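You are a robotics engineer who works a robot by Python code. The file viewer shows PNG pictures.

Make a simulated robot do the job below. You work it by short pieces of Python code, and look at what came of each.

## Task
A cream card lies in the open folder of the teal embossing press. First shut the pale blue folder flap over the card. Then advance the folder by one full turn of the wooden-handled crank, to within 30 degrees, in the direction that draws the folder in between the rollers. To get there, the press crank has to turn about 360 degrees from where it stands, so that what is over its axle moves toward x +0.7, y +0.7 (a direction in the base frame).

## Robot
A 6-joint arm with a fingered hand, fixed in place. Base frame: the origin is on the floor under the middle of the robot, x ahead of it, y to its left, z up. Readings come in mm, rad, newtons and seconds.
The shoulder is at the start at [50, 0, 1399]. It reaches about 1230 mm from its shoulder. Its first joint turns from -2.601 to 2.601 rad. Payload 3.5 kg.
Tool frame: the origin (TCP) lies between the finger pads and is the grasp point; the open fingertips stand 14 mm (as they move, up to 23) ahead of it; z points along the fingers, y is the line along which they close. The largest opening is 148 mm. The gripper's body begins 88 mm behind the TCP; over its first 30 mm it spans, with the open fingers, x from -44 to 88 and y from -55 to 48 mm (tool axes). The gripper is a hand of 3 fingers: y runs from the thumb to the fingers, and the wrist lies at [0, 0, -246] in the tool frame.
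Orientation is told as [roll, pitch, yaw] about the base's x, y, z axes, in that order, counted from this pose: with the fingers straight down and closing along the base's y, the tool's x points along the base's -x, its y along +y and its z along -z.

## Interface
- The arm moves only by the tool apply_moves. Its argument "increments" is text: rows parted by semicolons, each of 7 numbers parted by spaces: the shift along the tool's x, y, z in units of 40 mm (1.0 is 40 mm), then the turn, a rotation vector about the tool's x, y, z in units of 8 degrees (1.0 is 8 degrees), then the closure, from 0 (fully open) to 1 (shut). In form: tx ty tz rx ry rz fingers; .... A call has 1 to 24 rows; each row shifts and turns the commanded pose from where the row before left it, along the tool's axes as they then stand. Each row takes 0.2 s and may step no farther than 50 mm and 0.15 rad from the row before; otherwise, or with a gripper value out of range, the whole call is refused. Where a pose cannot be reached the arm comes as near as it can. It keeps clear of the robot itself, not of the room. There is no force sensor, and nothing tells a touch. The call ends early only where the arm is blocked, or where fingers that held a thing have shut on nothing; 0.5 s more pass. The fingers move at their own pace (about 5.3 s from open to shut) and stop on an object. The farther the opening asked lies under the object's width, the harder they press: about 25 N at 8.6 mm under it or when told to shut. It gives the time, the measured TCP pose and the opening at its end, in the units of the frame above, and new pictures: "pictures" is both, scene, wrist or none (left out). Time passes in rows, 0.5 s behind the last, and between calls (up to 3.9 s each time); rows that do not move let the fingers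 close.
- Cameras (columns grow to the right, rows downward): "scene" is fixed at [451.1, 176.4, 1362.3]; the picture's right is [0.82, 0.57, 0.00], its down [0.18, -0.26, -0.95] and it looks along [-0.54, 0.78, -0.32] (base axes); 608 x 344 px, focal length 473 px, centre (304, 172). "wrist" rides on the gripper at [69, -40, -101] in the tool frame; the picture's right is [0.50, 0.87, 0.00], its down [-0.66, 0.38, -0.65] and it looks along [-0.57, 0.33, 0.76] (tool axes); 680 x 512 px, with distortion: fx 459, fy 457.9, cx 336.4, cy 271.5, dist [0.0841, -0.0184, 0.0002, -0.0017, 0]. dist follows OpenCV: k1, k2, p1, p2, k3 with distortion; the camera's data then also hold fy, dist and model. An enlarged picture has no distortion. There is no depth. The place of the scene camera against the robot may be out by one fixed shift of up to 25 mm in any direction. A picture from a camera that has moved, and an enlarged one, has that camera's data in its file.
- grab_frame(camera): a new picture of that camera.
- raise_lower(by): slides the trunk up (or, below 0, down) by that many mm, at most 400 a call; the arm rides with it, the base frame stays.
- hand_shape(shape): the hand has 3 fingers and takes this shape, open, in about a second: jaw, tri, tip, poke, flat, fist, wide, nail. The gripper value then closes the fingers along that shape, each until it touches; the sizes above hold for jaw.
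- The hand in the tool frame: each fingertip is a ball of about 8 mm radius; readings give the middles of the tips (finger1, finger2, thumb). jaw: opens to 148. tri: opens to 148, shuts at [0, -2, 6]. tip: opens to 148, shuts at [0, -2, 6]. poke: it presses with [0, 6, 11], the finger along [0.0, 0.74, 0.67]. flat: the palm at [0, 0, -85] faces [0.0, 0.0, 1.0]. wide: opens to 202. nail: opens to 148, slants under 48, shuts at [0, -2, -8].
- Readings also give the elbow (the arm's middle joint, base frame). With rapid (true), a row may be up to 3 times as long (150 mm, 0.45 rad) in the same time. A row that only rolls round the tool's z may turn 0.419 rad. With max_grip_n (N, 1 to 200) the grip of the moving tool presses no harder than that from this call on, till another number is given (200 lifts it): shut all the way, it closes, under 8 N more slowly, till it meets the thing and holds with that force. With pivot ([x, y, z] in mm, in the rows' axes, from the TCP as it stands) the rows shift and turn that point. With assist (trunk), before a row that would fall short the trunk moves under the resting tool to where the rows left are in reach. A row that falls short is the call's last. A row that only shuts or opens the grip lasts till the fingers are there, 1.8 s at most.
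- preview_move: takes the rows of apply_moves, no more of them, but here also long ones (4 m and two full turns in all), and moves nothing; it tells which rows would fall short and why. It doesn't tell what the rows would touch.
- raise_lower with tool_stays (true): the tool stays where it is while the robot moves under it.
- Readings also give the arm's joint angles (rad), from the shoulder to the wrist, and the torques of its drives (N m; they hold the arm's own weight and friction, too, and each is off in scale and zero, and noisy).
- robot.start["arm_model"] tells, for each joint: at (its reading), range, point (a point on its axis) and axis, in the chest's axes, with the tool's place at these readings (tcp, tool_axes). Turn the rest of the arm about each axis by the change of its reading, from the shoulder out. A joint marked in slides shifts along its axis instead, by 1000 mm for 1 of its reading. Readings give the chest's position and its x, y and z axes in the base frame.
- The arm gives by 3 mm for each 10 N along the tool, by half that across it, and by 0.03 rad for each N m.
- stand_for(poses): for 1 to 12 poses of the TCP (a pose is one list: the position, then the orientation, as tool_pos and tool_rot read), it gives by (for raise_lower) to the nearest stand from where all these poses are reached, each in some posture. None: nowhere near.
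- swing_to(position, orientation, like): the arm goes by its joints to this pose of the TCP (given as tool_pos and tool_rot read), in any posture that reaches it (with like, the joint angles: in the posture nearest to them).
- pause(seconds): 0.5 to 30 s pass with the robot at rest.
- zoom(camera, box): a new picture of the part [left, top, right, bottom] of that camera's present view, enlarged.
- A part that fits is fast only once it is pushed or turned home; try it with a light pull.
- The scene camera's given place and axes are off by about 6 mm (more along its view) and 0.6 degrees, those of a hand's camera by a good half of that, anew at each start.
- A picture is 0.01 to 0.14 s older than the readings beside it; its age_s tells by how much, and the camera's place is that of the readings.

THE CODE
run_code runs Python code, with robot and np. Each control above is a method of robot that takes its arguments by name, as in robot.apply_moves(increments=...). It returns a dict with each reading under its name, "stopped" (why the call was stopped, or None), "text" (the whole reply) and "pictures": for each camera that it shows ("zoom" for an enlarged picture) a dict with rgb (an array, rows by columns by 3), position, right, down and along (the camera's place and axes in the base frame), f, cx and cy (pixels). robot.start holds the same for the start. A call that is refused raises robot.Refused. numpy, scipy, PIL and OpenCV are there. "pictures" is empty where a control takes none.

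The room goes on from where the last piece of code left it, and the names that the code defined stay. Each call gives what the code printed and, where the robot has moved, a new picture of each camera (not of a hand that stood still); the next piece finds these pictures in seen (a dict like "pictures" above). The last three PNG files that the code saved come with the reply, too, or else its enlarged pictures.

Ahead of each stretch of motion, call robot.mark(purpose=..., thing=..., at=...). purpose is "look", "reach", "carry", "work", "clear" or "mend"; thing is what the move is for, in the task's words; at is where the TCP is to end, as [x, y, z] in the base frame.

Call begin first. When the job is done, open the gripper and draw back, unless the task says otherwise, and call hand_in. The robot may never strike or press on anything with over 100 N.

Request:
begin()

```text
The code runs in /workdir/runs/start0.
time_s: 0.0
tool_pos: [-70.7, 505.4, 1152.8]
tool_rot: [-0.002, 0.0, 0.0]
finger_gap: 147.7
shape: jaw
fingertips: [[70.6, 40.8, 6.3], [-71.1, 40.8, 6.0], [-0.1, -82.2, 5.6]]
joint angles: [-1.806, 0.0, 0.04, 0.04, 0.0, -1.571, 0.236]
joint torques: [0.02, -0.08, -0.07, -0.12, 0.01, -0.03, -0.01]
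elbow: [-48.0, 404.8, 1398.6]
trunk travel left (down, up): [-914.0, 56.0]
chest position: [0.3, 1.7, 1398.6]
chest axes: [[1.0, 0.0, 0.0001], [0.0, 1.0, -0.0001], [-0.0001, 0.0001, 1.0]]
at 0 s; pictures: scene, wrist
```

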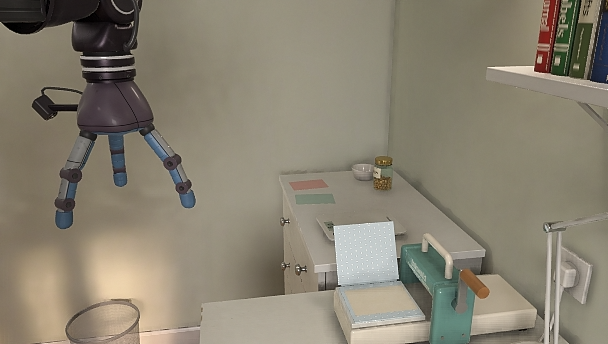

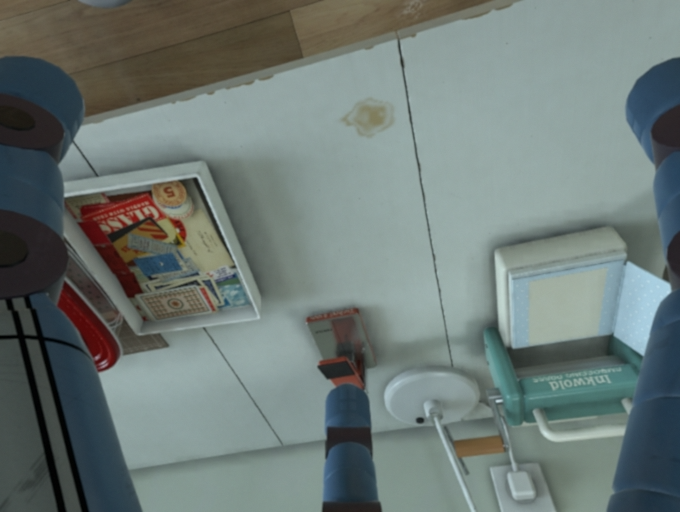

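```python
import pprint
s=robot.start
for k,v in s.items():
    if k=='pictures':
        for c,p in v.items():
            print(c,{kk:(vv if kk!='rgb' else vv.shape) for kk,vv in p.items()})
    else: print(k,v)
z=robot.zoom(camera='scene',box=[320,205,550,344])
print({kk:(vv if kk!='rgb' else vv.shape) for kk,vv in z['pictures']['zoom'].items()})
z2=robot.zoom(camera='wrist',box=[420,210,680,512])
```

```text
stopped None
text time_s: 0.0
tool_pos: [-70.7, 505.4, 1152.8]
tool_rot: [-0.002, 0.0, 0.0]
finger_gap: 147.7
shape: jaw
fingertips: [[70.6, 40.8, 6.3], [-71.1, 40.8, 6.0], [-0.1, -82.2, 5.6]]
joint angles: [-1.806, 0.0, 0.04, 0.04, 0.0, -1.571, 0.236]
joint torques: [0.02, -0.08, -0.07, -0.12, 0.01, -0.03, -0.01]
elbow: [-48.0, 404.8, 1398.6]
trunk travel left (down, up): [-914.0, 56.0]
chest position: [0.3, 1.7, 1398.6]
chest axes: [[1.0, 0.0, 0.0001], [0.0, 1.0, -0.0001], [-0.0001, 0.0001, 1.0]]
time_s 0.0
tool_pos [-70.7, 505.4, 1152.8]
tool_rot [-0.002, 0.0, 0.0]
finger_gap 147.7
shape jaw
fingertips [[70.6, 40.8, 6.3], [-71.1, 40.8, 6.0], [-0.1, -82.2, 5.6]]
joint angles [-1.806, 0.0, 0.04, 0.04, 0.0, -1.571, 0.236]
joint torques [0.02, -0.08, -0.07, -0.12, 0.01, -0.03, -0.01]
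elbow [-48.0, 404.8, 1398.6]
trunk travel left (down, up) [-914.0, 56.0]
chest position [0.3, 1.7, 1398.6]
chest axes [[1.0, 0.0, 0.0001], [0.0, 1.0, -0.0001], [-0.0001, 0.0001, 1.0]]
scene {'position': array([ 451.1,  176.4, 1362.3]), 'right': array([0.8231, 0.5678, 0.    ]), 'down': array([ 0.1792, -0.2598, -0.9489]), 'along': array([-0.5388,  0.7811, -0.3156]), 'f': 472.6, 'cx': 304.0, 'cy': 172.0, 'age_s': 0.107, 'rgb': (344, 608, 3)}
wrist {'position': array([-140.2,  466.3, 1252.2]), 'right': array([-5.017e-01,  8.651e-01, -8.000e-04]), 'down': array([0.6544, 0.3801, 0.6537]), 'along': array([ 0.5658,  0.3274, -0.7567]), 'f': 459.0, 'cx': 336.4, 'cy': 271.5, 'fy': 457.9, 'dist': array([ 0.0841, -0.0184,  0.0002, -0.0017,  0.    ]), 'model': 'radial', 'age_s': 0.102, 'rgb': (512, 680, 3)}
arm_model {'at': [-1.80572, 0.0, 0.03927, 0.03927, 0.0, -1.5708, 0.23492], 'range': [[-2.56563, 2.56563], [0.0, 0.0], [0.0, 0.27925], [0.0, 0.27925], [-2.86234, 2.86234], [-2.00713, 2.00713], [-3.00197, 3.00197]], 'point': [[50.1, -0.2, -109.9], [50.1, -0.2, 0.1], [-33.5, 349.3, 0.1], [-47.4, 407.0, 0.1], [-47.4, 407.0, 0.1], [-70.6, 504.3, 0.1], [-70.6, 504.3, -64.9]], 'axis': [[-0.0001, 0.0001, -1.0], [0.0, 0.0, 0.0], [-0.2328, 0.9725, 0.0002], [-0.2328, 0.9725, 0.0002], [-0.2328, 0.9725, 0.0002], [0.9725, 0.2328, 0.0], [-0.0001, 0.0001, -1.0]], 'slides': [False, False, True, True, False, False, False], 'tcp': [-70.7, 504.3, -245.5], 'tool_axes': [[-1.0, -0.0001, 0.0001], [-0.0001, 1.0, 0.0001], [-0.0001, 0.0001, -1.0]]}
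{'position': array([ 451.1,  176.4, 1362.3]), 'right': array([0.8231, 0.5678, 0.    ]), 'down': array([ 0.1792, -0.2598, -0.9489]), 'along': array([-0.5388,  0.7811, -0.3156]), 'f': 1169.5, 'cx': -20.2, 'cy': -81.7, 'age_s': 0.107, 'rgb': (344, 608, 3)}
at 0 s; pictures: 002_zoom.png, 003_zoom.png
```

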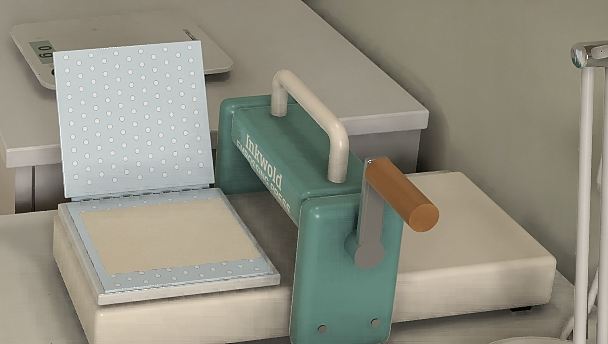

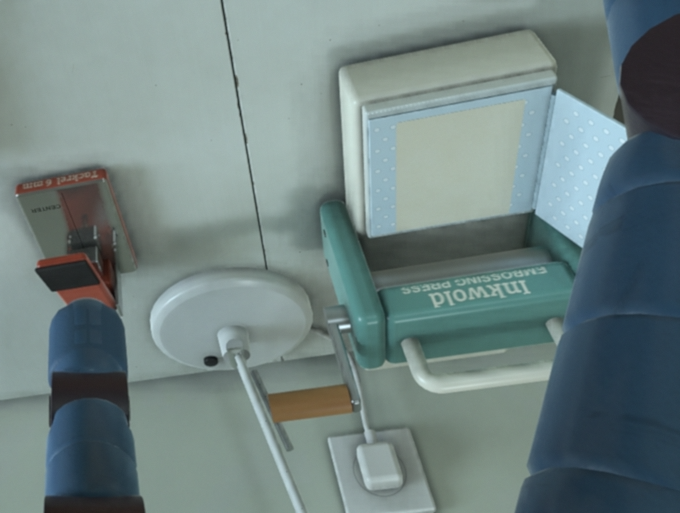

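```python
from PIL import Image, ImageDraw
import cv2
Z={}
def zm(name,cam,box,scale=1.0):
    r=robot.zoom(camera=cam,box=box)
    p=r['pictures']['zoom']; Z[name]=p
    im=Image.fromarray(np.asarray(p['rgb']).astype(np.uint8))
    if scale!=1: im=im.resize((int(im.width*scale),int(im.height*scale)),Image.LANCZOS)
    im.save(name+'.png')
    print(name,p['rgb'].shape,p['f'],p['cx'],p['cy'],p.get('fy'))
    return p
zm('s1','scene',[325,215,445,330],2)
zm('s2','scene',[420,255,530,325],2)
zm('w1','wrist',[490,235,680,378],2)
```

```text
s1 (344, 608, 3) 1413.6 61.7 -128.6 None
s2 (344, 608, 3) 2322.3 -536.3 -407.9 None
w1 (513, 680, 3) 1661.9 -535.7 131.3 None
at 0 s; pictures: s1.png, s2.png, w1.png
```

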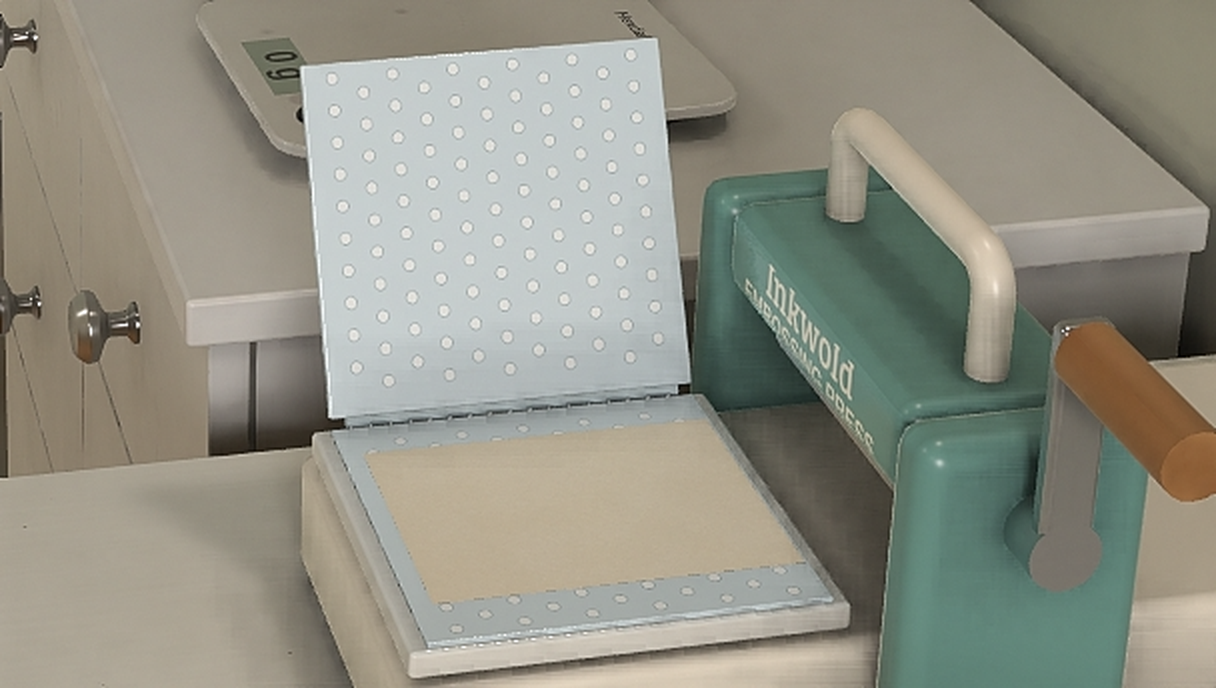

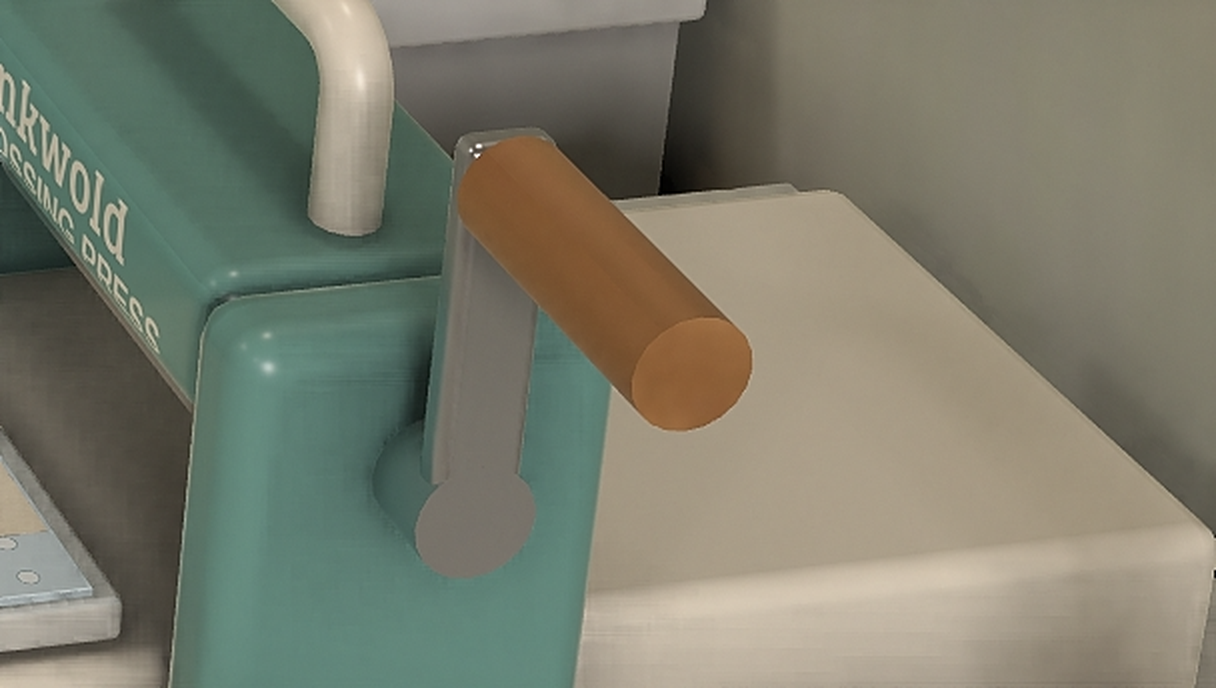

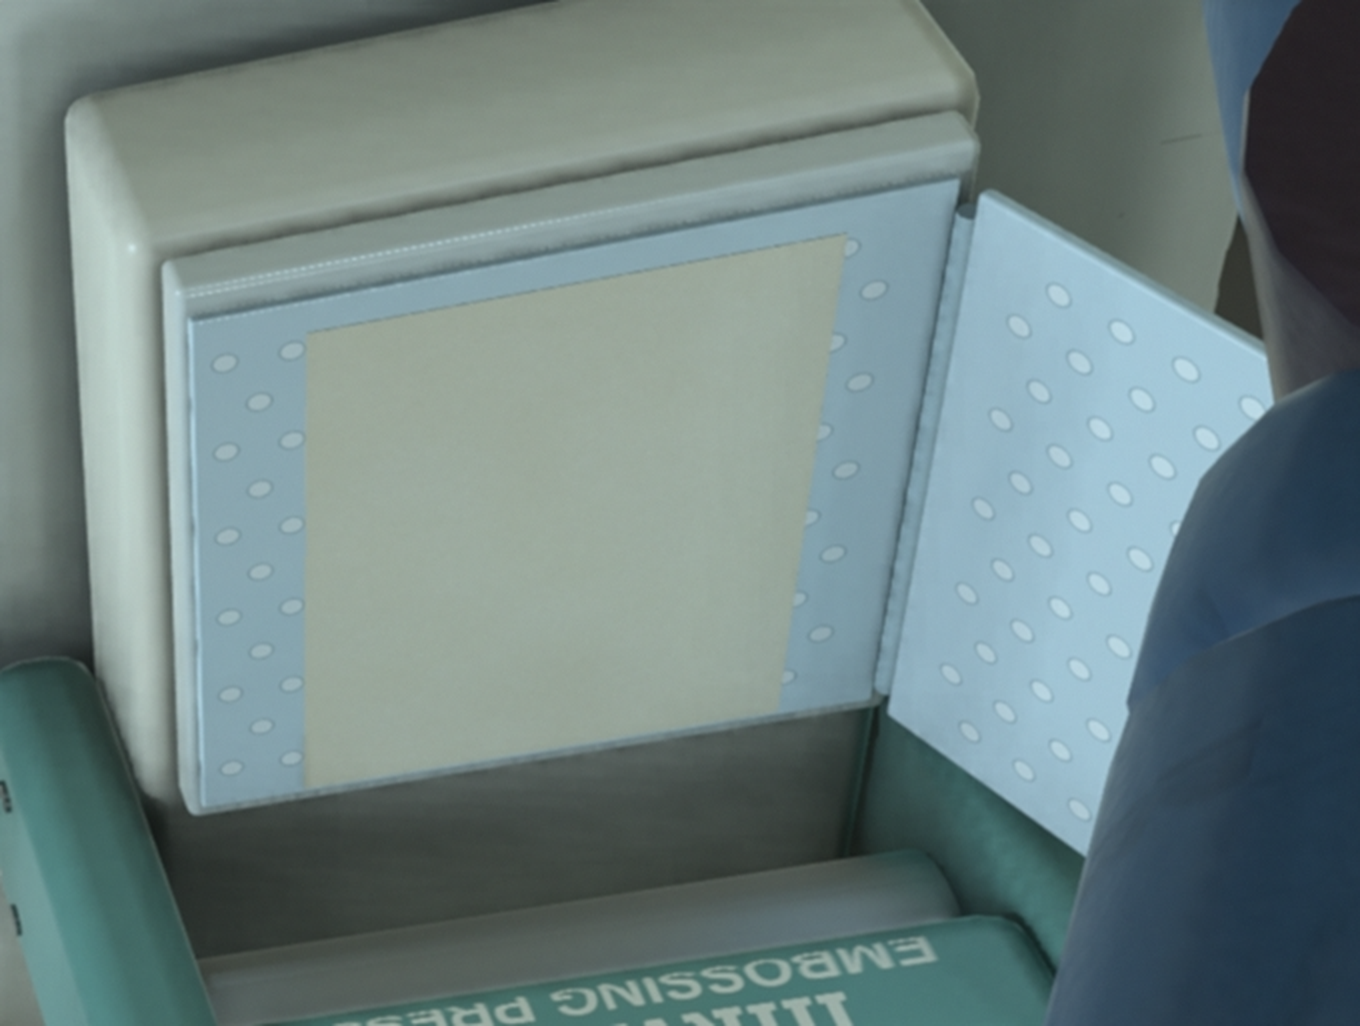

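```python
zm('w2','wrist',[430,370,570,475],2)
zm('s3','scene',[20,125,220,238],2)
zm('s4','scene',[430,195,608,344],2)
```

```text
w2 (513, 680, 3) 2269.4 -453.6 -477.8 None
s3 (344, 608, 3) 1436.6 863.4 143.1 None
s4 (344, 608, 3) 1091.0 -93.9 -53.1 None
at 0 s; pictures: w2.png, s3.png, s4.png
```

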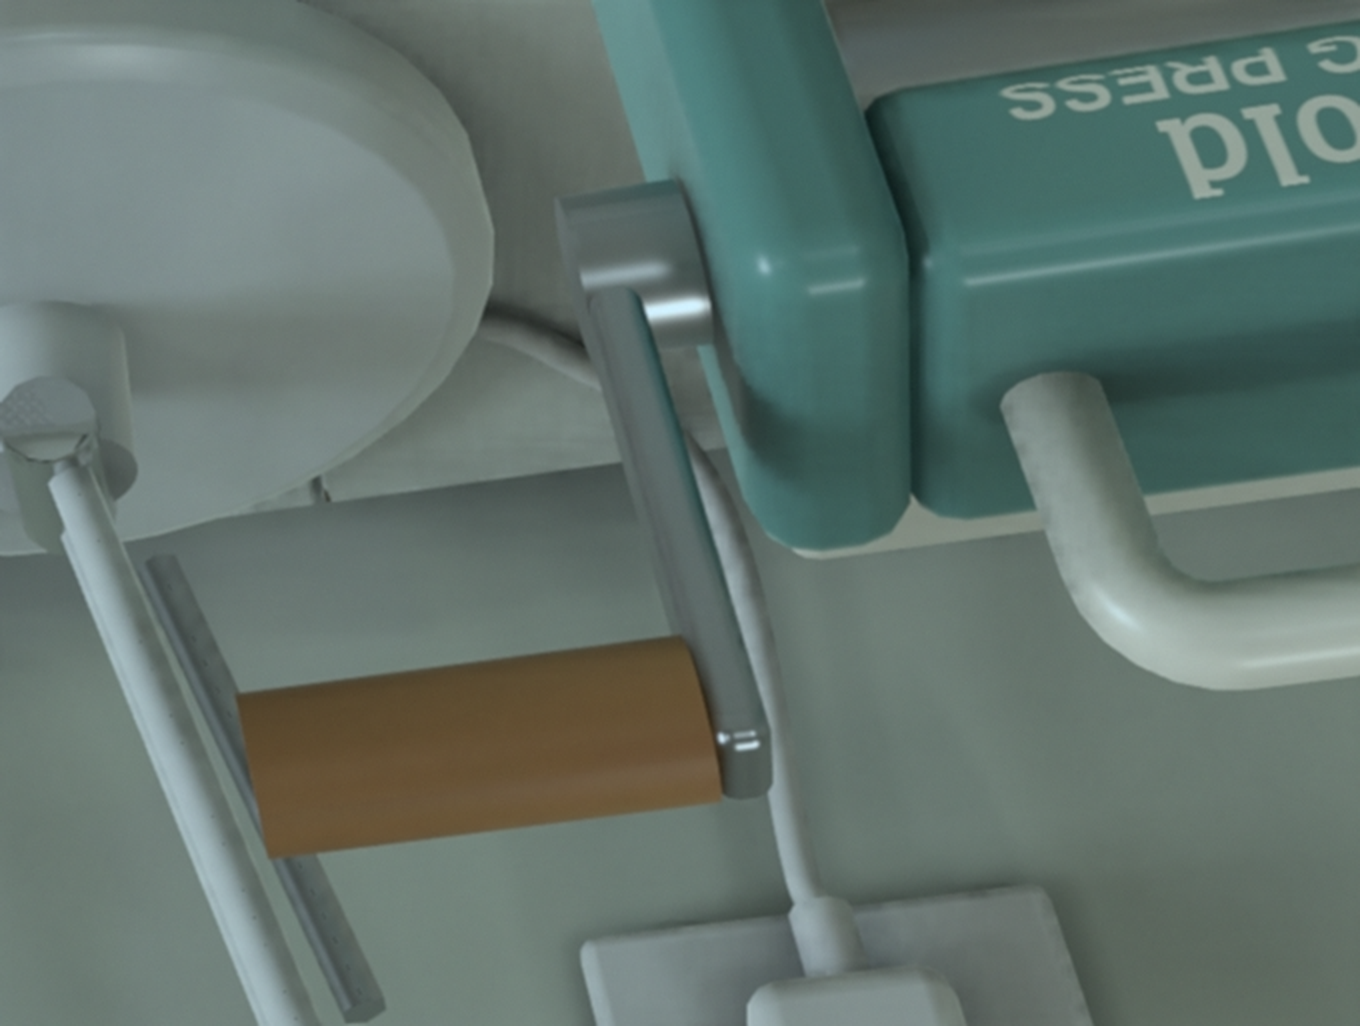

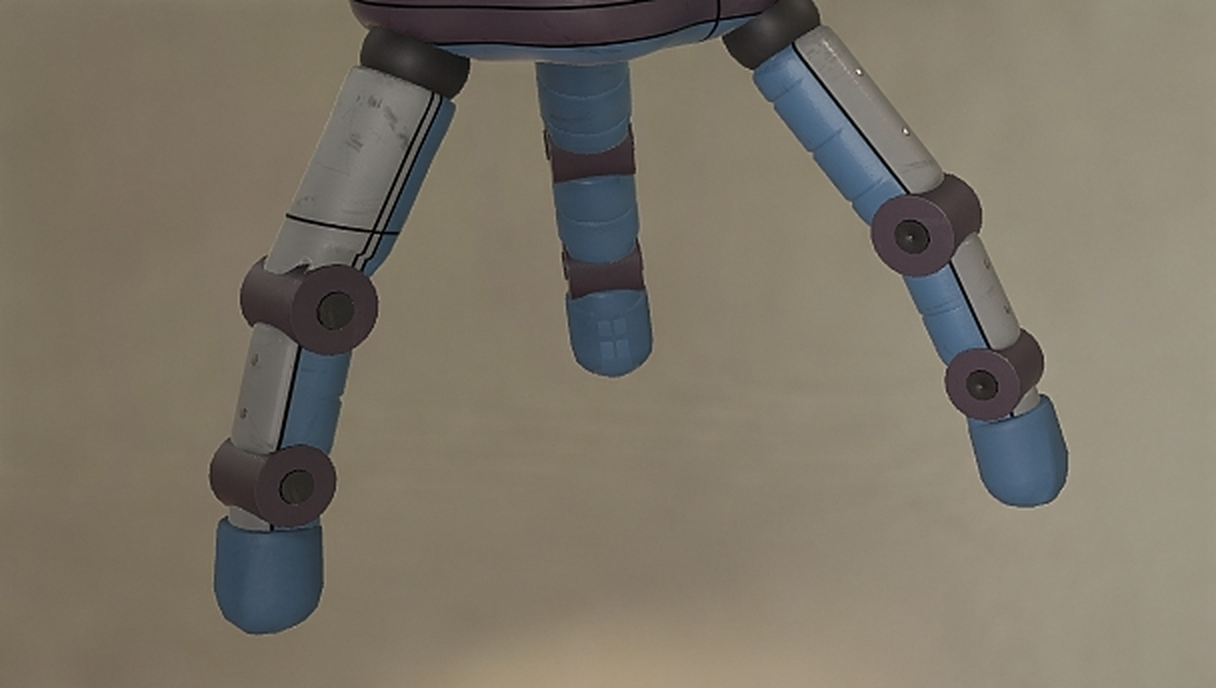

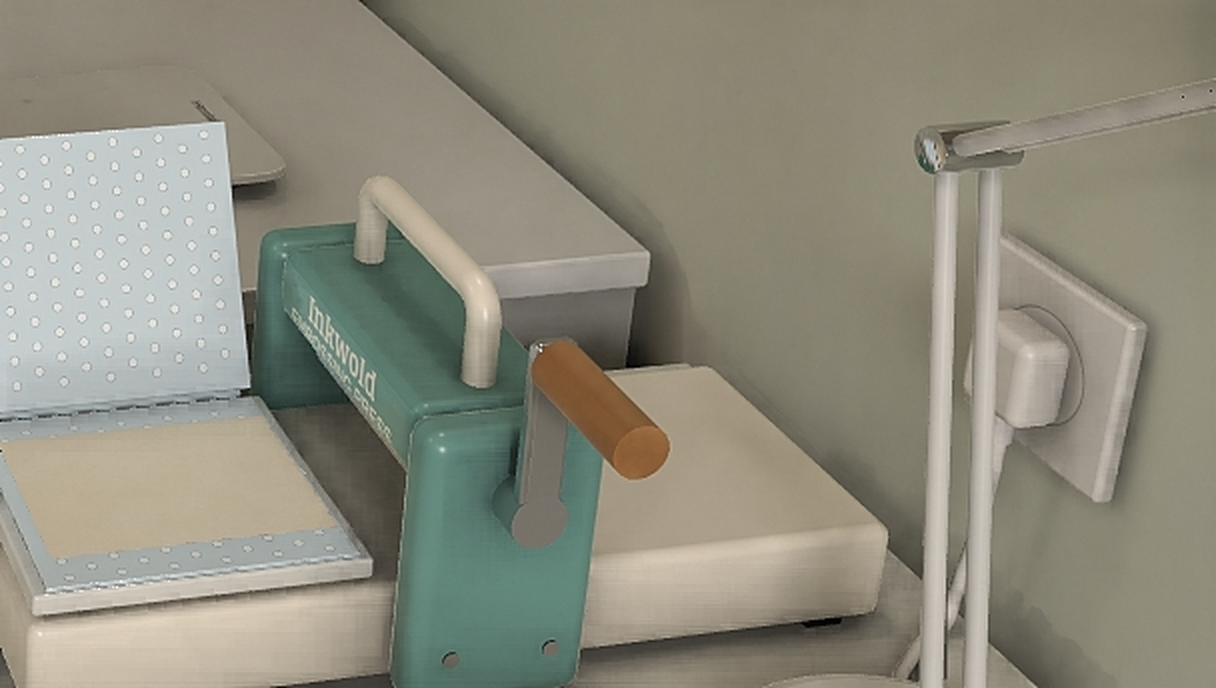

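```python
from scipy.spatial.transform import Rotation as Rot
np.set_printoptions(precision=2,suppress=True,linewidth=150)
def ray(p,u,v,sc=2):
    u=(u+0.5)/sc-0.5; v=(v+0.5)/sc-0.5
    fy=p.get('fy') or p['f']
    if p.get('dist') is not None:
        K=np.array([[p['f'],0,p['cx']],[0,fy,p['cy']],[0,0,1]])
        x,y=cv2.undistortPoints(np.array([[[u,v]]],float),K,np.array(p['dist']))[0,0]
    else:
        x=(u-p['cx'])/p['f']; y=(v-p['cy'])/fy
    d=np.array(p['along'])+x*np.array(p['right'])+y*np.array(p['down'])
    return np.array(p['position'],float),d/np.linalg.norm(d)
def proj(p,X,sc=2):
    d=np.array(X,float)-p['position']
    z=d@p['along']; x=d@p['right']/z; y=d@p['down']/z
    fy=p.get('fy') or p['f']
    if p.get('dist') is not None:
        k1,k2,p1,p2,k3=p['dist']; r2=x*x+y*y; k=1+k1*r2+k2*r2*r2+k3*r2**3
        x,y=x*k+2*p1*x*y+p2*(r2+2*x*x), y*k+p1*(r2+2*y*y)+2*p2*x*y
    return np.array([(p['cx']+p['f']*x+0.5)*sc-0.5,(p['cy']+fy*y+0.5)*sc-0.5])
def tri(*rays):
    A=np.zeros((3,3));b=np.zeros(3)
    for o,d in rays:
        M=np.eye(3)-np.outer(d,d);A+=M;b+=M@o
    X=np.linalg.solve(A,b)
    return X,[round(float(np.linalg.norm(np.cross(X-o,d))),1) for o,d in rays]
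R0=np.diag([-1.,1,-1])
def Rm(rpy): return Rot.from_euler('xyz',rpy).as_matrix()@R0
def rpy(R): return Rot.from_matrix(R@R0.T).as_euler('xyz')
C={'card_ho':(('s1',367,456),('w1',847,234)),
'card_hi':(('s1',709,420),('w1',778,711)),
'card_fi':(('s1',803,563),('w1',305,789)),
'card_fo':(('s1',432,603),('w1',308,333)),
'fold_fo':(('s1',428,645),('w1',190,320)),
'fold_fi':(('s1',833,598),('w1',202,806)),
'flap_bo':(('s1',333,417),('w1',982,196)),
'flap_bi':(('s1',690,383),('w1',888,712)),
'htip':(('s2',692,374),('w2',254,775)),
'hbase':(('s2',512,190),('w2',703,720)),
'hub':(('s2',475,522),('w2',577,280)),
'carryfoot':(('s2',346,215),('w2',1052,405)),
}
P={}
for k,(a,b) in C.items():
    P[k],e=tri(ray(Z[a[0]],*a[1:]),ray(Z[b[0]],*b[1:])); print(k,P[k],e)
T=np.array(s['tool_pos']);R=Rm(s['tool_rot'])
for t in s['fingertips']:
    X=T+R@np.array(t); print(X,proj(Z['s3'],X))
```

```text
card_ho [ 20.59 955.43 797.87] [0.8, 0.8]
card_hi [ 112.9  1046.42  799.25] [1.2, 1.2]
card_fi [176.6  977.44 802.22] [1.5, 1.5]
card_fo [ 84.67 886.44 801.55] [0.6, 0.6]
fold_fo [ 93.81 866.87 800.51] [0.3, 0.3]
fold_fi [192.05 964.28 801.7 ] [1.0, 1.0]
flap_bo [  1.2  963.81 802.64] [0.6, 0.6]
flap_bi [  99.33 1059.62  803.76] [1.5, 1.5]
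htip [307.79 917.76 919.35] [1.9, 1.9]
hbase [263.87 962.6  918.99] [2.3, 2.3]
hub [264.28 963.39 846.74] [1.6, 1.6]
carryfoot [ 222.18 1006.81  877.47] [2.0, 2.0]
[-141.3   546.19 1146.42] [547.53 297.84]
[   0.4   546.19 1146.72] [955.93 419.55]
[ -70.6   423.19 1147.36] [192.9  532.54]
at 0 s; pictures: none, as the robot has not moved
```

```python
from scipy.optimize import least_squares
def adj(p,dp,dr):
    q=dict(p); Rr=Rot.from_rotvec(dr).as_matrix()
    q['position']=p['position']+dp
    for k in('right','down','along'): q[k]=Rr@p[k]
    return q
Rtool={'w1':R.copy(),'w2':R.copy()}
def cam(name,x):
    if name[0]=='s': return adj(Z[name],x[0:3],x[3:6])
    Rt=Rtool[name]; return adj(Z[name],Rt@x[6:9],Rt@x[9:12])
tips0=[T+R@np.array(t) for t in s['fingertips']]
KN=[('s3',tips0[0],(611,341),5),('s3',tips0[1],(1023,467),5),('s3',tips0[2],(268,586),5)]
def fit():
    names=list(C)
    def res(x):
        r=list(x[0:3]/14)+list(x[3:6]/0.007)+list(x[6:9]/2.5)+list(x[9:12]/0.004)
        cams={}
        def g(n):
            if n not in cams: cams[n]=cam(n,x)
            return cams[n]
        for n,X,uv,sg in KN: r+=list((proj(g(n),X)-uv)/sg)
        Q={k:x[12+3*i:15+3*i] for i,k in enumerate(names)}
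        for k in names:
            for o in C[k]:
                sg=2 if k[:4] in('card',) else 5
                r+=list((proj(g(o[0]),Q[k])-o[1:])/sg)
        zs=np.array([Q[k][2] for k in names if k[:4]=='card']); r+=list((zs-zs.mean())/0.3)
        a=Q['card_hi']-Q['card_ho']+Q['card_fi']-Q['card_fo']; b=Q['card_fo']-Q['card_ho']+Q['card_fi']-Q['card_hi']
        r.append(a@b/np.linalg.norm(a)/np.linalg.norm(b)/0.003)
        return np.array(r)
    x0=np.concatenate([np.zeros(12)]+[P[k] if k in P else tri(*[ray(Z[o[0]],*o[1:]) for o in C[k]])[0] for k in names])
    so=least_squares(res,x0,x_scale='jac')
    x=so.x; cov=np.linalg.inv(so.jac.T@so.jac); sd=np.sqrt(np.diag(cov))
    print('cost',so.cost,'scene',x[:3],np.degrees(x[3:6]),'wrist',x[6:9],np.degrees(x[9:12]))
    for i,k in enumerate(names):
        P[k]=x[12+3*i:15+3*i]; print(k,P[k],sd[12+3*i:15+3*i])
    return x[:12]
cal=fit()
```

```text
cost 3.9942026258183176 scene [-9.06 -2.23  6.57] [0.05 0.34 0.43] wrist [ 0.34 -0.69  0.04] [-0.01 -0.04  0.14]
card_ho [ 13.46 929.24 822.3 ] [2.77 5.56 4.45]
card_hi [ 102.38 1017.83  822.32] [3.   6.47 4.47]
card_fi [164.65 955.32 822.38] [3.09 5.95 4.46]
card_fo [ 75.44 866.63 822.41] [2.67 4.99 4.43]
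fold_fo [ 84.03 847.42 821.62] [2.79 4.93 4.53]
fold_fi [179.4  942.51 821.68] [3.27 6.06 4.77]
flap_bo [ -4.95 937.04 826.81] [2.9  6.15 4.91]
flap_bi [  89.58 1031.12  826.33] [3.15 7.26 5.05]
htip [292.93 900.92 933.2 ] [3.52 5.32 3.55]
hbase [249.8  943.25 933.78] [3.35 5.69 3.58]
hub [249.97 943.46 864.  ] [3.44 5.87 4.21]
carryfoot [208.88 984.38 894.6 ] [3.27 6.21 3.99]
at 0 s; pictures: none, as the robot has not moved
```

```python
U=np.array([1,1,0])/2**.5; A=np.array([1,-1,0])/2**.5; UP=np.array([0,0,1.])
def pf(X): return np.array([X@U,X@A,X[2]])
def fp(u,a,z): return u*U+a*A+z*UP
def hit(r,n,d):
    o,v=r; return o+v*(d-o@n)/(v@n)
for k in P: print(k,pf(P[k]))
c=cam('s1',cal)
for uv,k in(((303,67),'flap_bo'),((657,38),'flap_bi')):
    X=hit(ray(c,*uv),U,P[k]@U); print('flap top',X,pf(X),np.linalg.norm(X-P[k]))
zm('w3','wrist',[280,290,560,512],2); Rtool['w3']=R.copy()
zm('s5','scene',[490,290,608,344],2)
zm('s6','scene',[440,0,608,150],2)
```

```text
card_ho [ 666.58 -647.55  822.3 ]
card_hi [ 792.11 -647.32  822.32]
card_fi [ 791.94 -559.09  822.38]
card_fo [ 666.14 -559.45  822.41]
fold_fo [ 658.64 -539.79  821.62]
fold_fi [ 793.31 -539.59  821.68]
flap_bo [ 659.09 -666.09  826.81]
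flap_bi [ 792.45 -665.77  826.33]
htip [ 844.18 -429.91  933.2 ]
hbase [ 843.61 -490.34  933.78]
hub [ 843.88 -490.37  864.  ]
carryfoot [ 843.77 -548.36  894.6 ]
flap top [-42.3  974.39 939.4 ] [ 659.09 -718.91  939.4 ] 124.35768972344668
flap top [  52.96 1067.74  940.49] [ 792.45 -717.56  940.49] 125.35525399070285
w3 (513, 680, 3) 1082.9 146.6 -43.1 None
s5 (344, 608, 3) 2434.9 -958.4 -542.2 None
s6 (344, 608, 3) 1083.8 -89.2 394.5 None
at 0 s; pictures: w3.png, s5.png, s6.png
```

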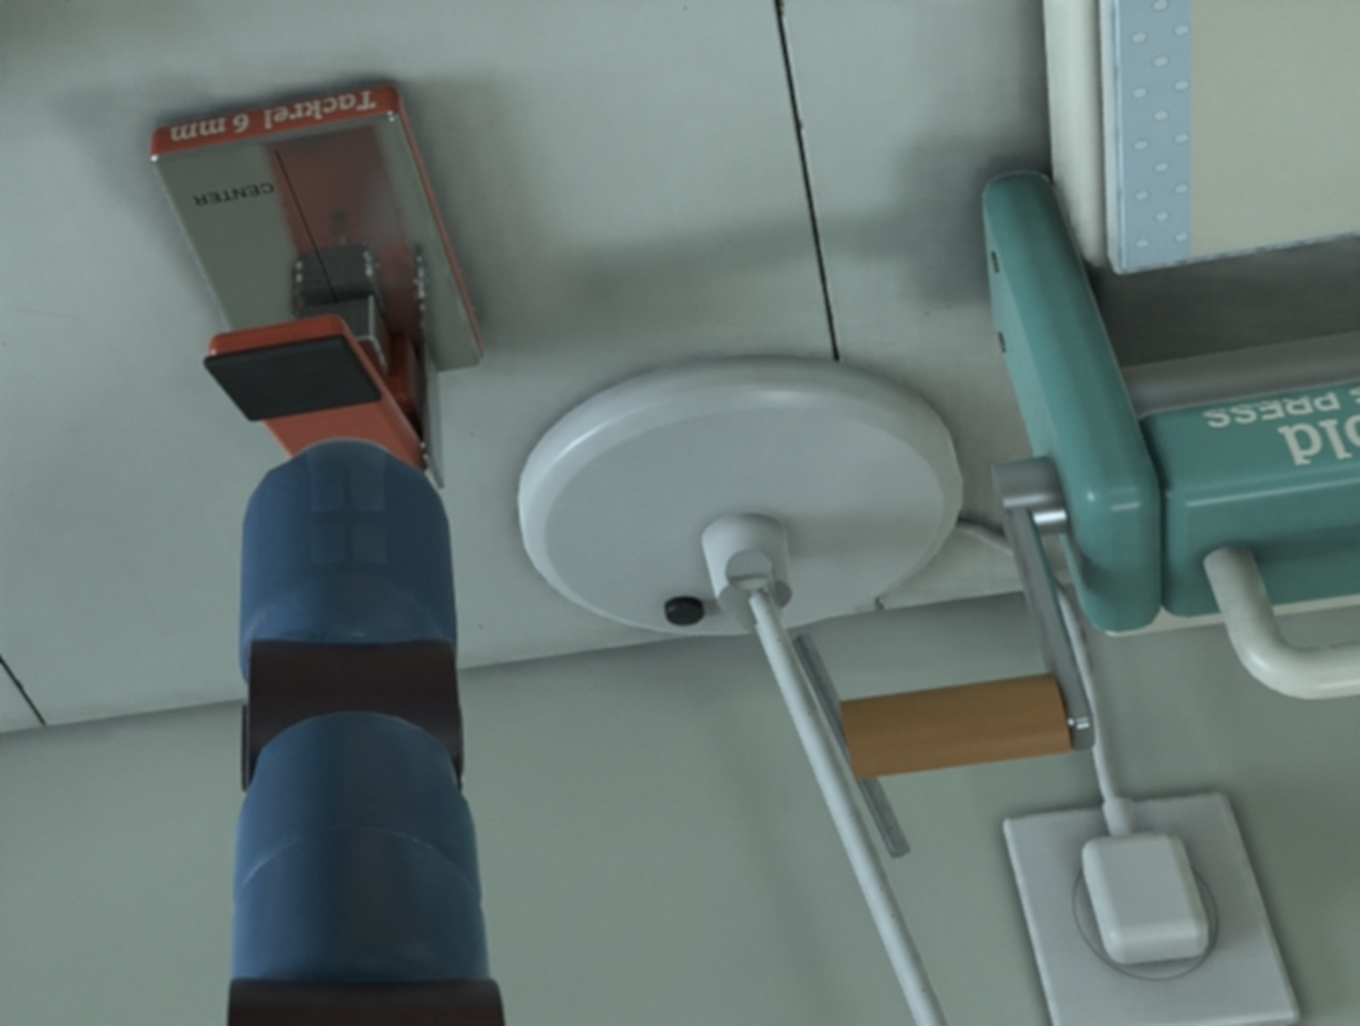

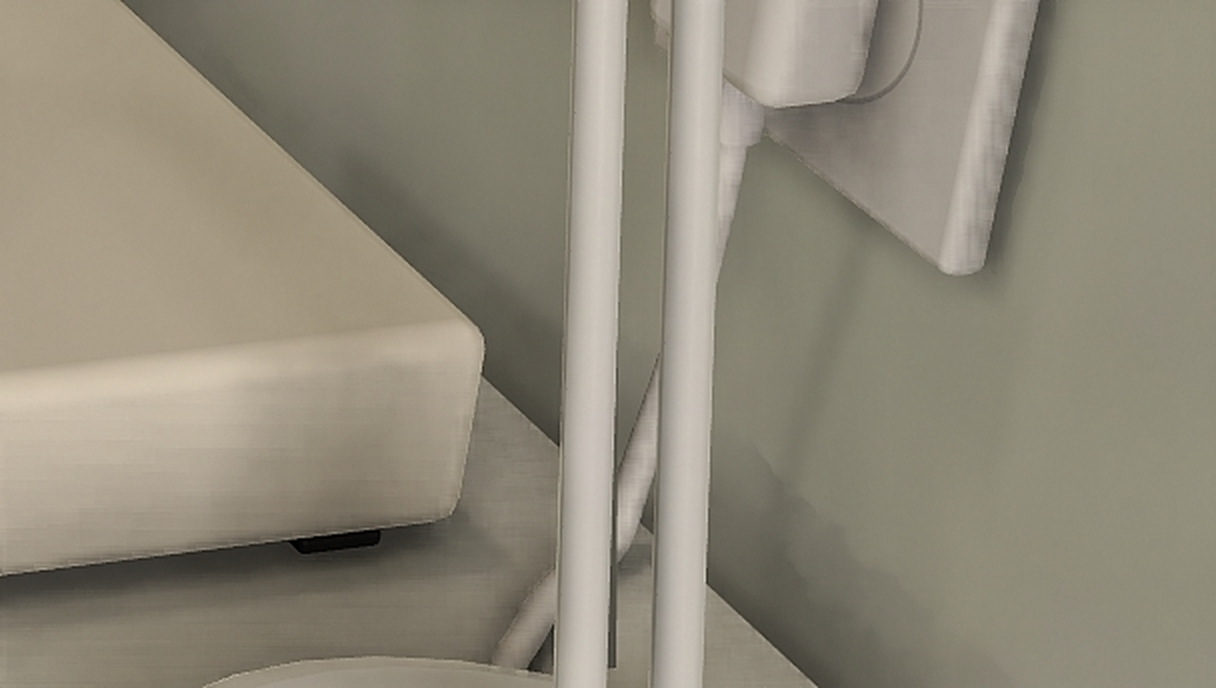

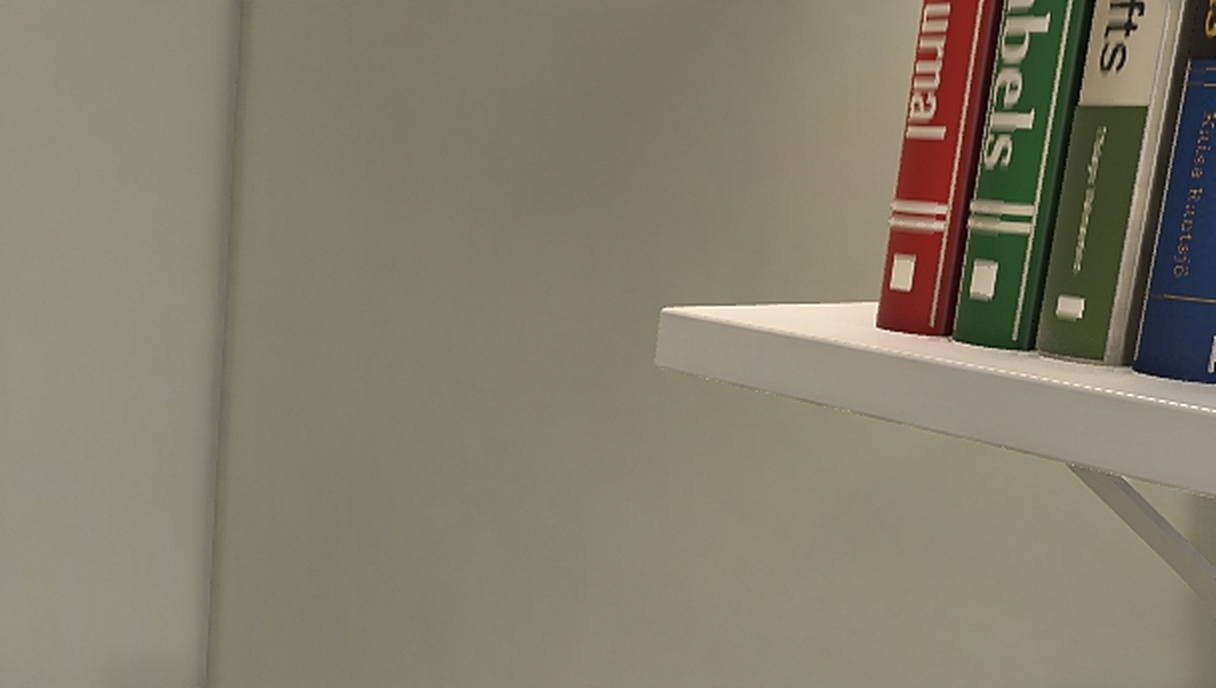

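```python
c4=cam('s4',cal);c5=cam('s5',cal);c6=cam('s6',cal);cw=cam('w3',cal)
# socket corner
X,e=tri(ray(c4,1104,502),ray(cw,1005,820));print('socket',pf(X),e)
# crack end at back edge
X,e=tri(ray(c5,650,535),ray(cw,882,608));print('crack end',pf(X),e)
# bed side plane a~-532
for uv in((455,516),(483,335),(340,551)): print('bed',pf(hit(ray(c5,*uv),A,-531)))
print('foot',pf(hit(ray(c5,340,551),A,-538)))
for zt in (765,775):
    print('zt',zt)
    for n,uv,h in(('cheek foot',(990,185),0),('lampL',(518,500),12),('lampR',(962,490),12),('lampF',(735,355),3),('lampC',(745,535),20),('punchFL',(153,135),0),('punchFR',(398,88),0),('punchBR',(484,360),12),('punch lever',(210,355),70),('backedge',(600,648),0)):
        print(n,pf(hit(ray(cw,*uv),UP,zt+h)))
# lamp pole: plane from the wrist camera
o,d1=ray(cw,765,610);_,d2=ray(cw,930,1020);n=np.cross(d1,d2);n/=np.linalg.norm(n)
for uv in((932,680),(945,175),(975,680),(990,175),(965,145),(1210,98)):
    X=hit(ray(c4,*uv),n,n@o);print('pole',X,pf(X))
for uu in (860,880,900,920):
    print('shelf',pf(hit(ray(c6,660,310),U,uu)),pf(hit(ray(c6,657,365),U,uu)))
```

```text
socket [1092.09 -483.81  846.38] [1.5, 1.5]
crack end [1008.84 -455.97  809.6 ] [11.3, 11.3]
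bed [1033.81 -531.    768.44]
bed [1033.05 -531.    810.02]
bed [1009.67 -531.    763.51]
foot [1015.24 -538.    757.63]
zt 765
cheek foot [ 811.98 -512.07  765.  ]
lampL [ 931.9  -327.49  777.  ]
lampR [ 968.61 -490.26  777.  ]
lampF [ 877.   -418.16  768.  ]
lampC [ 964.79 -407.89  785.  ]
punchFL [ 716.84 -249.75  765.  ]
punchFR [ 716.26 -331.95  765.  ]
punchBR [ 844.95 -332.43  777.  ]
punch lever [ 745.58 -262.85  835.  ]
backedge [1064.18 -337.42  765.  ]
zt 775
cheek foot [ 800.03 -510.36  775.  ]
lampL [ 917.13 -329.61  787.  ]
lampR [ 953.06 -488.96  787.  ]
lampF [ 863.63 -418.38  778.  ]
lampC [ 949.05 -408.33  795.  ]
punchFL [ 706.84 -253.43  775.  ]
punchFR [ 706.28 -333.94  775.  ]
punchBR [ 832.01 -334.45  787.  ]
punch lever [ 733.22 -266.82  845.  ]
backedge [1047.05 -339.29  775.  ]
pole [390.26 974.48 832.44] [ 965.01 -413.11  832.44]
pole [ 363.68  998.14 1023.88] [ 962.95 -448.63 1023.88]
pole [403.2  988.85 828.98] [ 984.33 -414.11  828.98]
pole [ 376.62 1012.83 1021.6 ] [ 982.49 -449.87 1021.6 ]
pole [ 367.65 1005.74 1033.92] [ 971.13 -451.2  1033.92]
pole [ 437.26 1089.92 1039.38] [1079.88 -461.5  1039.38]
shelf [ 860.   -524.69 1290.17] [ 860.   -522.58 1271.3 ]
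shelf [ 880.   -558.35 1286.46] [ 880.   -556.14 1266.7 ]
shelf [ 900.   -592.02 1282.75] [ 900.  -589.7 1262.1]
shelf [ 920.   -625.68 1279.04] [ 920.   -623.27 1257.5 ]
at 0 s; pictures: none, as the robot has not moved
```

```python
from scipy.spatial.transform import Slerp
cmdT=T.copy(); cmdR=Rm([0,0,0])
def rows(poses,T0=None,R0_=None):
    t=cmdT if T0 is None else T0; r=cmdR if R0_ is None else R0_
    out=[]
    for (t2,r2,g) in poses:
        d=r.T@(t2-t)/40; w=np.degrees(Rot.from_matrix(r.T@r2).as_rotvec())/8
        out.append(' '.join('%.5f'%v for v in list(d)+list(w))+' %.3f'%g); t,r=t2,r2
    return '; '.join(out)
last=s
def go(poses,**kw):
    global cmdT,cmdR,last
    r=robot.apply_moves(increments=rows(poses),**kw); last=r
    cmdT,cmdR=poses[-1][0].copy(),poses[-1][1].copy()
    print(r['text']); print('stopped',r['stopped'],'pf',pf(np.array(r['tool_pos'])),'err',pf(np.array(r['tool_pos'])-cmdT),'rot err',np.degrees(Rot.from_matrix(cmdR.T@Rm(r['tool_rot'])).as_rotvec()))
    return r
def bez(pts,t):
    pts=[np.array(p,float) for p in pts]
    while len(pts)>1: pts=[a*(1-t)+b*t for a,b in zip(pts,pts[1:])]
    return pts[0]
def sl(Ra,Rb,t): return Ra@Rot.from_rotvec(t*Rot.from_matrix(Ra.T@Rb).as_rotvec()).as_matrix()
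Rf=Rm([0,0,np.radians(-15)])
ctrl=[cmdT.copy(),fp(560,-600,1110),fp(722,-775,1060),fp(722,-765,932)]
path=[(bez(ctrl,t),sl(cmdR,Rf,min(1,t/0.55)),0.7) for t in np.linspace(0,1,25)[1:]]
for p in path: print(pf(p[0]))
print(robot.preview_move(increments=rows(path))['text'])
```

```text
[ 338.48 -431.34 1147.41]
[ 368.61 -455.06 1141.91]
[ 397.72 -478.45 1136.27]
[ 425.81 -501.44 1130.47]
[ 452.82 -523.95 1124.47]
[ 478.74 -545.92 1118.24]
[ 503.52 -567.27 1111.76]
[ 527.15 -587.92 1104.98]
[ 549.58 -607.81 1097.88]
[ 570.79 -626.87 1090.43]
[ 590.75 -645.01 1082.6 ]
[ 609.42 -662.17 1074.35]
[ 626.78 -678.28 1065.66]
[ 642.79 -693.25 1056.5 ]
[ 657.42 -707.03 1046.83]
[ 670.64 -719.53 1036.62]
[ 682.43 -730.69 1025.85]
[ 692.74 -740.43 1014.48]
[ 701.55 -748.67 1002.48]
[ 708.83 -755.36  989.83]
[ 714.55 -760.41  976.48]
[ 718.67 -763.74  962.42]
[ 721.16 -765.3   947.6 ]
[ 722. -765.  932.]
would fall short: row 1, 2, 3, 4, 5, 6, 7, 8, 9, 10, 11, 12, 13, 14, 15, 16, 17, 18, 19, 20, 21, 22, 23, 24 (row 1: the arm can't take that pose from this posture; short by 20.0 mm and 0.017 rad; no clear posture reaches the last pose from here; with assist the robot looks for a place from which the rows are in reach)
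fingertips at the last pose, as now bent (base frame): [[-88.0, 1109.0, 926.0], [49.0, 1072.0, 926.0], [-52.0, 972.0, 926.0]]
at 0 s; pictures: scene, wrist
```

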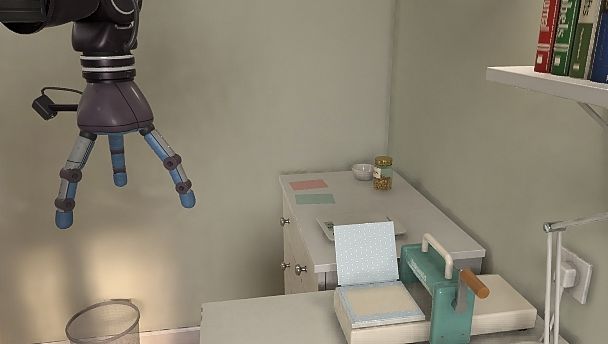

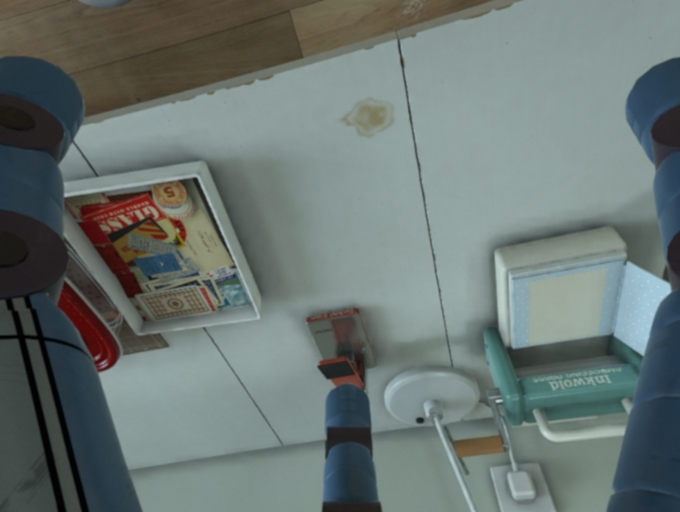

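```python
for inc in ['0 0 0 0 0 0 0','0 1 0 0 0 0 0','1 0 0 0 0 0 0','0 0 0.2 0 0 0 0','0 0 1 0 0 0 0','0 0 1 0 0 0 0;0 0 1 0 0 0 0;0 0 1 0 0 0 0;0 0 1 0 0 0 0','0 0 5 0 0 0 0','0 11 0 0 0 0 0','0 12.5 0 0 0 0 0','0 10 5 0 0 0 0',rows(path[:1]),rows(path[:12])]:
    print(inc[:60],'->',robot.preview_move(increments=inc)['text'])
```

```text
0 0 0 0 0 0 0 -> every row is in reach
fingertips at the last pose, as now bent (base frame): [[-142.0, 545.0, 1147.0], [0.0, 545.0, 1147.0], [-71.0, 422.0, 1147.0]]
0 1 0 0 0 0 0 -> every row is in reach
fingertips at the last pose, as now bent (base frame): [[-142.0, 585.0, 1147.0], [0.0, 585.0, 1147.0], [-71.0, 462.0, 1147.0]]
1 0 0 0 0 0 0 -> would fall short: row 1 (row 1: the arm would meet the robot's body; short by 39.0 mm and 0.0 rad; no clear posture reaches the last pose from here; with assist the robot looks for a place from which the rows are in reach)
fingertips at the last pose, as now bent (base frame): [[-182.0, 545.0, 1147.0], [-40.0, 545.0, 1147.0], [-111.0, 422.0, 1147.0]]
0 0 0.2 0 0 0 0 -> would fall short: row 1 (row 1: the arm can't take that pose from this posture; short by 8.0 mm and 0.0 rad; no clear posture reaches the last pose from here; with assist the robot looks for a place from which the rows are in reach)
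fingertips at the last pose, as now bent (base frame): [[-142.0, 545.0, 1139.0], [0.0, 545.0, 1139.0], [-71.0, 422.0, 1139.0]]
0 0 1 0 0 0 0 -> would fall short: row 1 (row 1: the arm can't take that pose from this posture; short by 39.0 mm and 0.0 rad; no clear posture reaches the last pose from here; with assist the robot looks for a place from which the rows are in reach)
fingertips at the last pose, as now bent (base frame): [[-142.0, 545.0, 1107.0], [0.0, 545.0, 1107.0], [-71.0, 422.0, 1107.0]]
0 0 1 0 0 0 0;0 0 1 0 0 0 0;0 0 1 0 0 0 0;0 0 1 0 0 0 0 -> would fall short: row 1, 2, 3, 4 (row 1: the arm can't take that pose from this posture; short by 39.0 mm and 0.0 rad; no clear posture reaches the last pose from here; with assist the robot looks for a place from which the rows are in reach)
fingertips at the last pose, as now bent (base frame): [[-142.0, 545.0, 987.0], [0.0, 545.0, 987.0], [-71.0, 422.0, 987.0]]
0 0 5 0 0 0 0 -> would fall short: row 1 (row 1: the arm can't take that pose from this posture; short by 199.0 mm and 0.0 rad; the last pose is in reach with the trunk moved by -200.0 mm; with assist the robot looks for a place from which the rows are in reach)
fingertips at the last pose, as now bent (base frame): [[-142.0, 545.0, 947.0], [0.0, 545.0, 947.0], [-71.0, 422.0, 947.0]]
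0 11 0 0 0 0 0 -> every row is in reach
fingertips at the last pose, as now bent (base frame): [[-142.0, 985.0, 1147.0], [0.0, 985.0, 1147.0], [-71.0, 862.0, 1147.0]]
0 12.5 0 0 0 0 0 -> would fall short: row 1 (row 1: joint 2, 3 at its end (1 is at the shoulder); short by 19.0 mm and 0.0 rad; no clear posture reaches the last pose from here; with assist the robot looks for a place from which the rows are in reach)
fingertips at the last pose, as now bent (base frame): [[-142.0, 1045.0, 1147.0], [0.0, 1045.0, 1147.0], [-71.0, 922.0, 1147.0]]
0 10 5 0 0 0 0 -> would fall short: row 1 (row 1: the arm can't take that pose from this posture; short by 444.0 mm and 0.0 rad; the last pose is in reach with the trunk moved by -200.0 mm; with assist the robot looks for a place from which the rows are in reach)
fingertips at the last pose, as now bent (base frame): [[-142.0, 945.0, 947.0], [0.0, 945.0, 947.0], [-71.0, 822.0, 947.0]]
-0.12595 0.97361 0.13482 0.00000 0.00000 0.14205 0.700 -> would fall short: row 1 (row 1: the arm can't take that pose from this posture; short by 20.0 mm and 0.017 rad; no clear posture reaches the last pose from here; with assist the robot looks for a place from which the rows are in reach)
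fingertips at the last pose, as now bent (base frame): [[-136.0, 586.0, 1142.0], [6.0, 583.0, 1142.0], [-67.0, 461.0, 1142.0]]
-0.12595 0.97361 0.13482 0.00000 0.00000 0.14205 0.700; -0.0 -> would fall short: row 1, 2, 3, 4, 5, 6, 7, 8, 9, 10, 11, 12 (row 1: the arm can't take that pose from this posture; short by 20.0 mm and 0.017 rad; no clear posture reaches the last pose from here; with assist the robot looks for a place from which the rows are in reach)
fingertips at the last pose, as now bent (base frame): [[-97.0, 955.0, 1069.0], [41.0, 921.0, 1069.0], [-57.0, 819.0, 1069.0]]
at 0 s; pictures: scene, wrist
```

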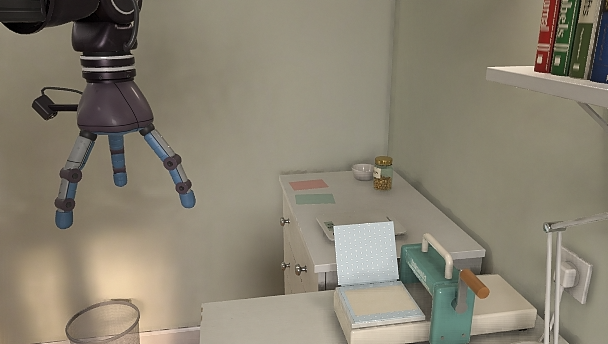

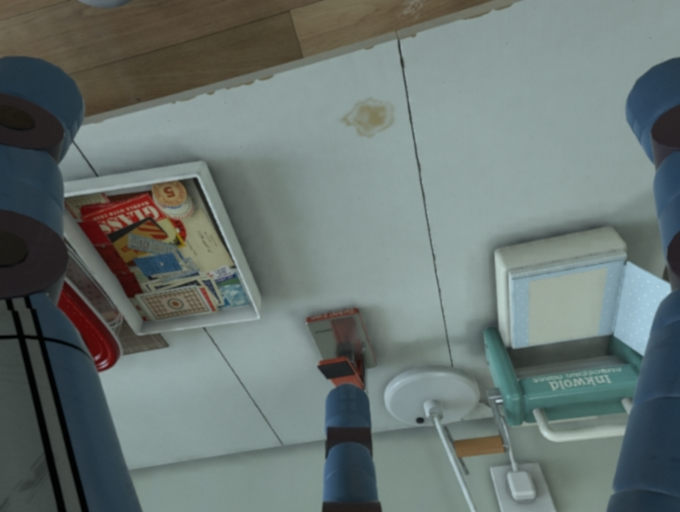

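```python
SH=np.array([50.4,1.5])
for rad in (520,700,900,980):
    o=[]
    for ang in (100,103,104,105,106,107,108,110,115):
        X=np.array([SH[0]+rad*np.cos(np.radians(ang)),SH[1]+rad*np.sin(np.radians(ang)),cmdT[2]])
        t=robot.preview_move(increments=rows([(X,cmdR,0)]))['text']
        X2=X-[0,0,380]
        sf=robot.stand_for(poses=[list(map(float,X2))+[0,0,0]])
        o.append((ang,t[:5],sf.get('by')))
    print(rad,o)
print(sf['text'])
w0=dict(s['pictures']['wrist'])
for uv in((400,38),(80,120),(515,3)): print('edge',pf(hit(ray(w0,*uv,sc=1),UP,762)))
for uv in((203,162),(260,315),(135,335)): print('box',pf(hit(ray(w0,*uv,sc=1),UP,810)))
for uv in((965,145),(1210,98)): print('lamp arm',pf(hit(ray(c4,*uv),U,972)))
```

```text
520 [(100, 'every', None), (103, 'every', None), (104, 'every', None), (105, 'would', None), (106, 'would', None), (107, 'would', None), (108, 'would', None), (110, 'would', None), (115, 'would', None)]
700 [(100, 'every', None), (103, 'every', None), (104, 'would', None), (105, 'would', None), (106, 'would', None), (107, 'would', None), (108, 'would', None), (110, 'would', None), (115, 'would', None)]
900 [(100, 'every', None), (103, 'every', None), (104, 'would', None), (105, 'would', None), (106, 'would', None), (107, 'would', None), (108, 'would', None), (110, 'would', None), (115, 'would', None)]
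980 [(100, 'every', None), (103, 'every', None), (104, 'would', None), (105, 'would', None), (106, 'would', None), (107, 'would', None), (108, 'would', None), (110, 'would', None), (115, 'would', None)]
by: None
edge [ 366.79 -456.01  762.  ]
edge [ 361.58 -109.71  762.  ]
edge [ 366.82 -561.88  762.  ]
box [ 417.49 -234.67  810.  ]
box [ 649.57 -207.88  810.  ]
box [641.78 -23.81 810.  ]
lamp arm [ 972.   -452.24 1033.38]
lamp arm [ 972.   -352.49 1094.56]
at 0 s; pictures: scene, wrist
```

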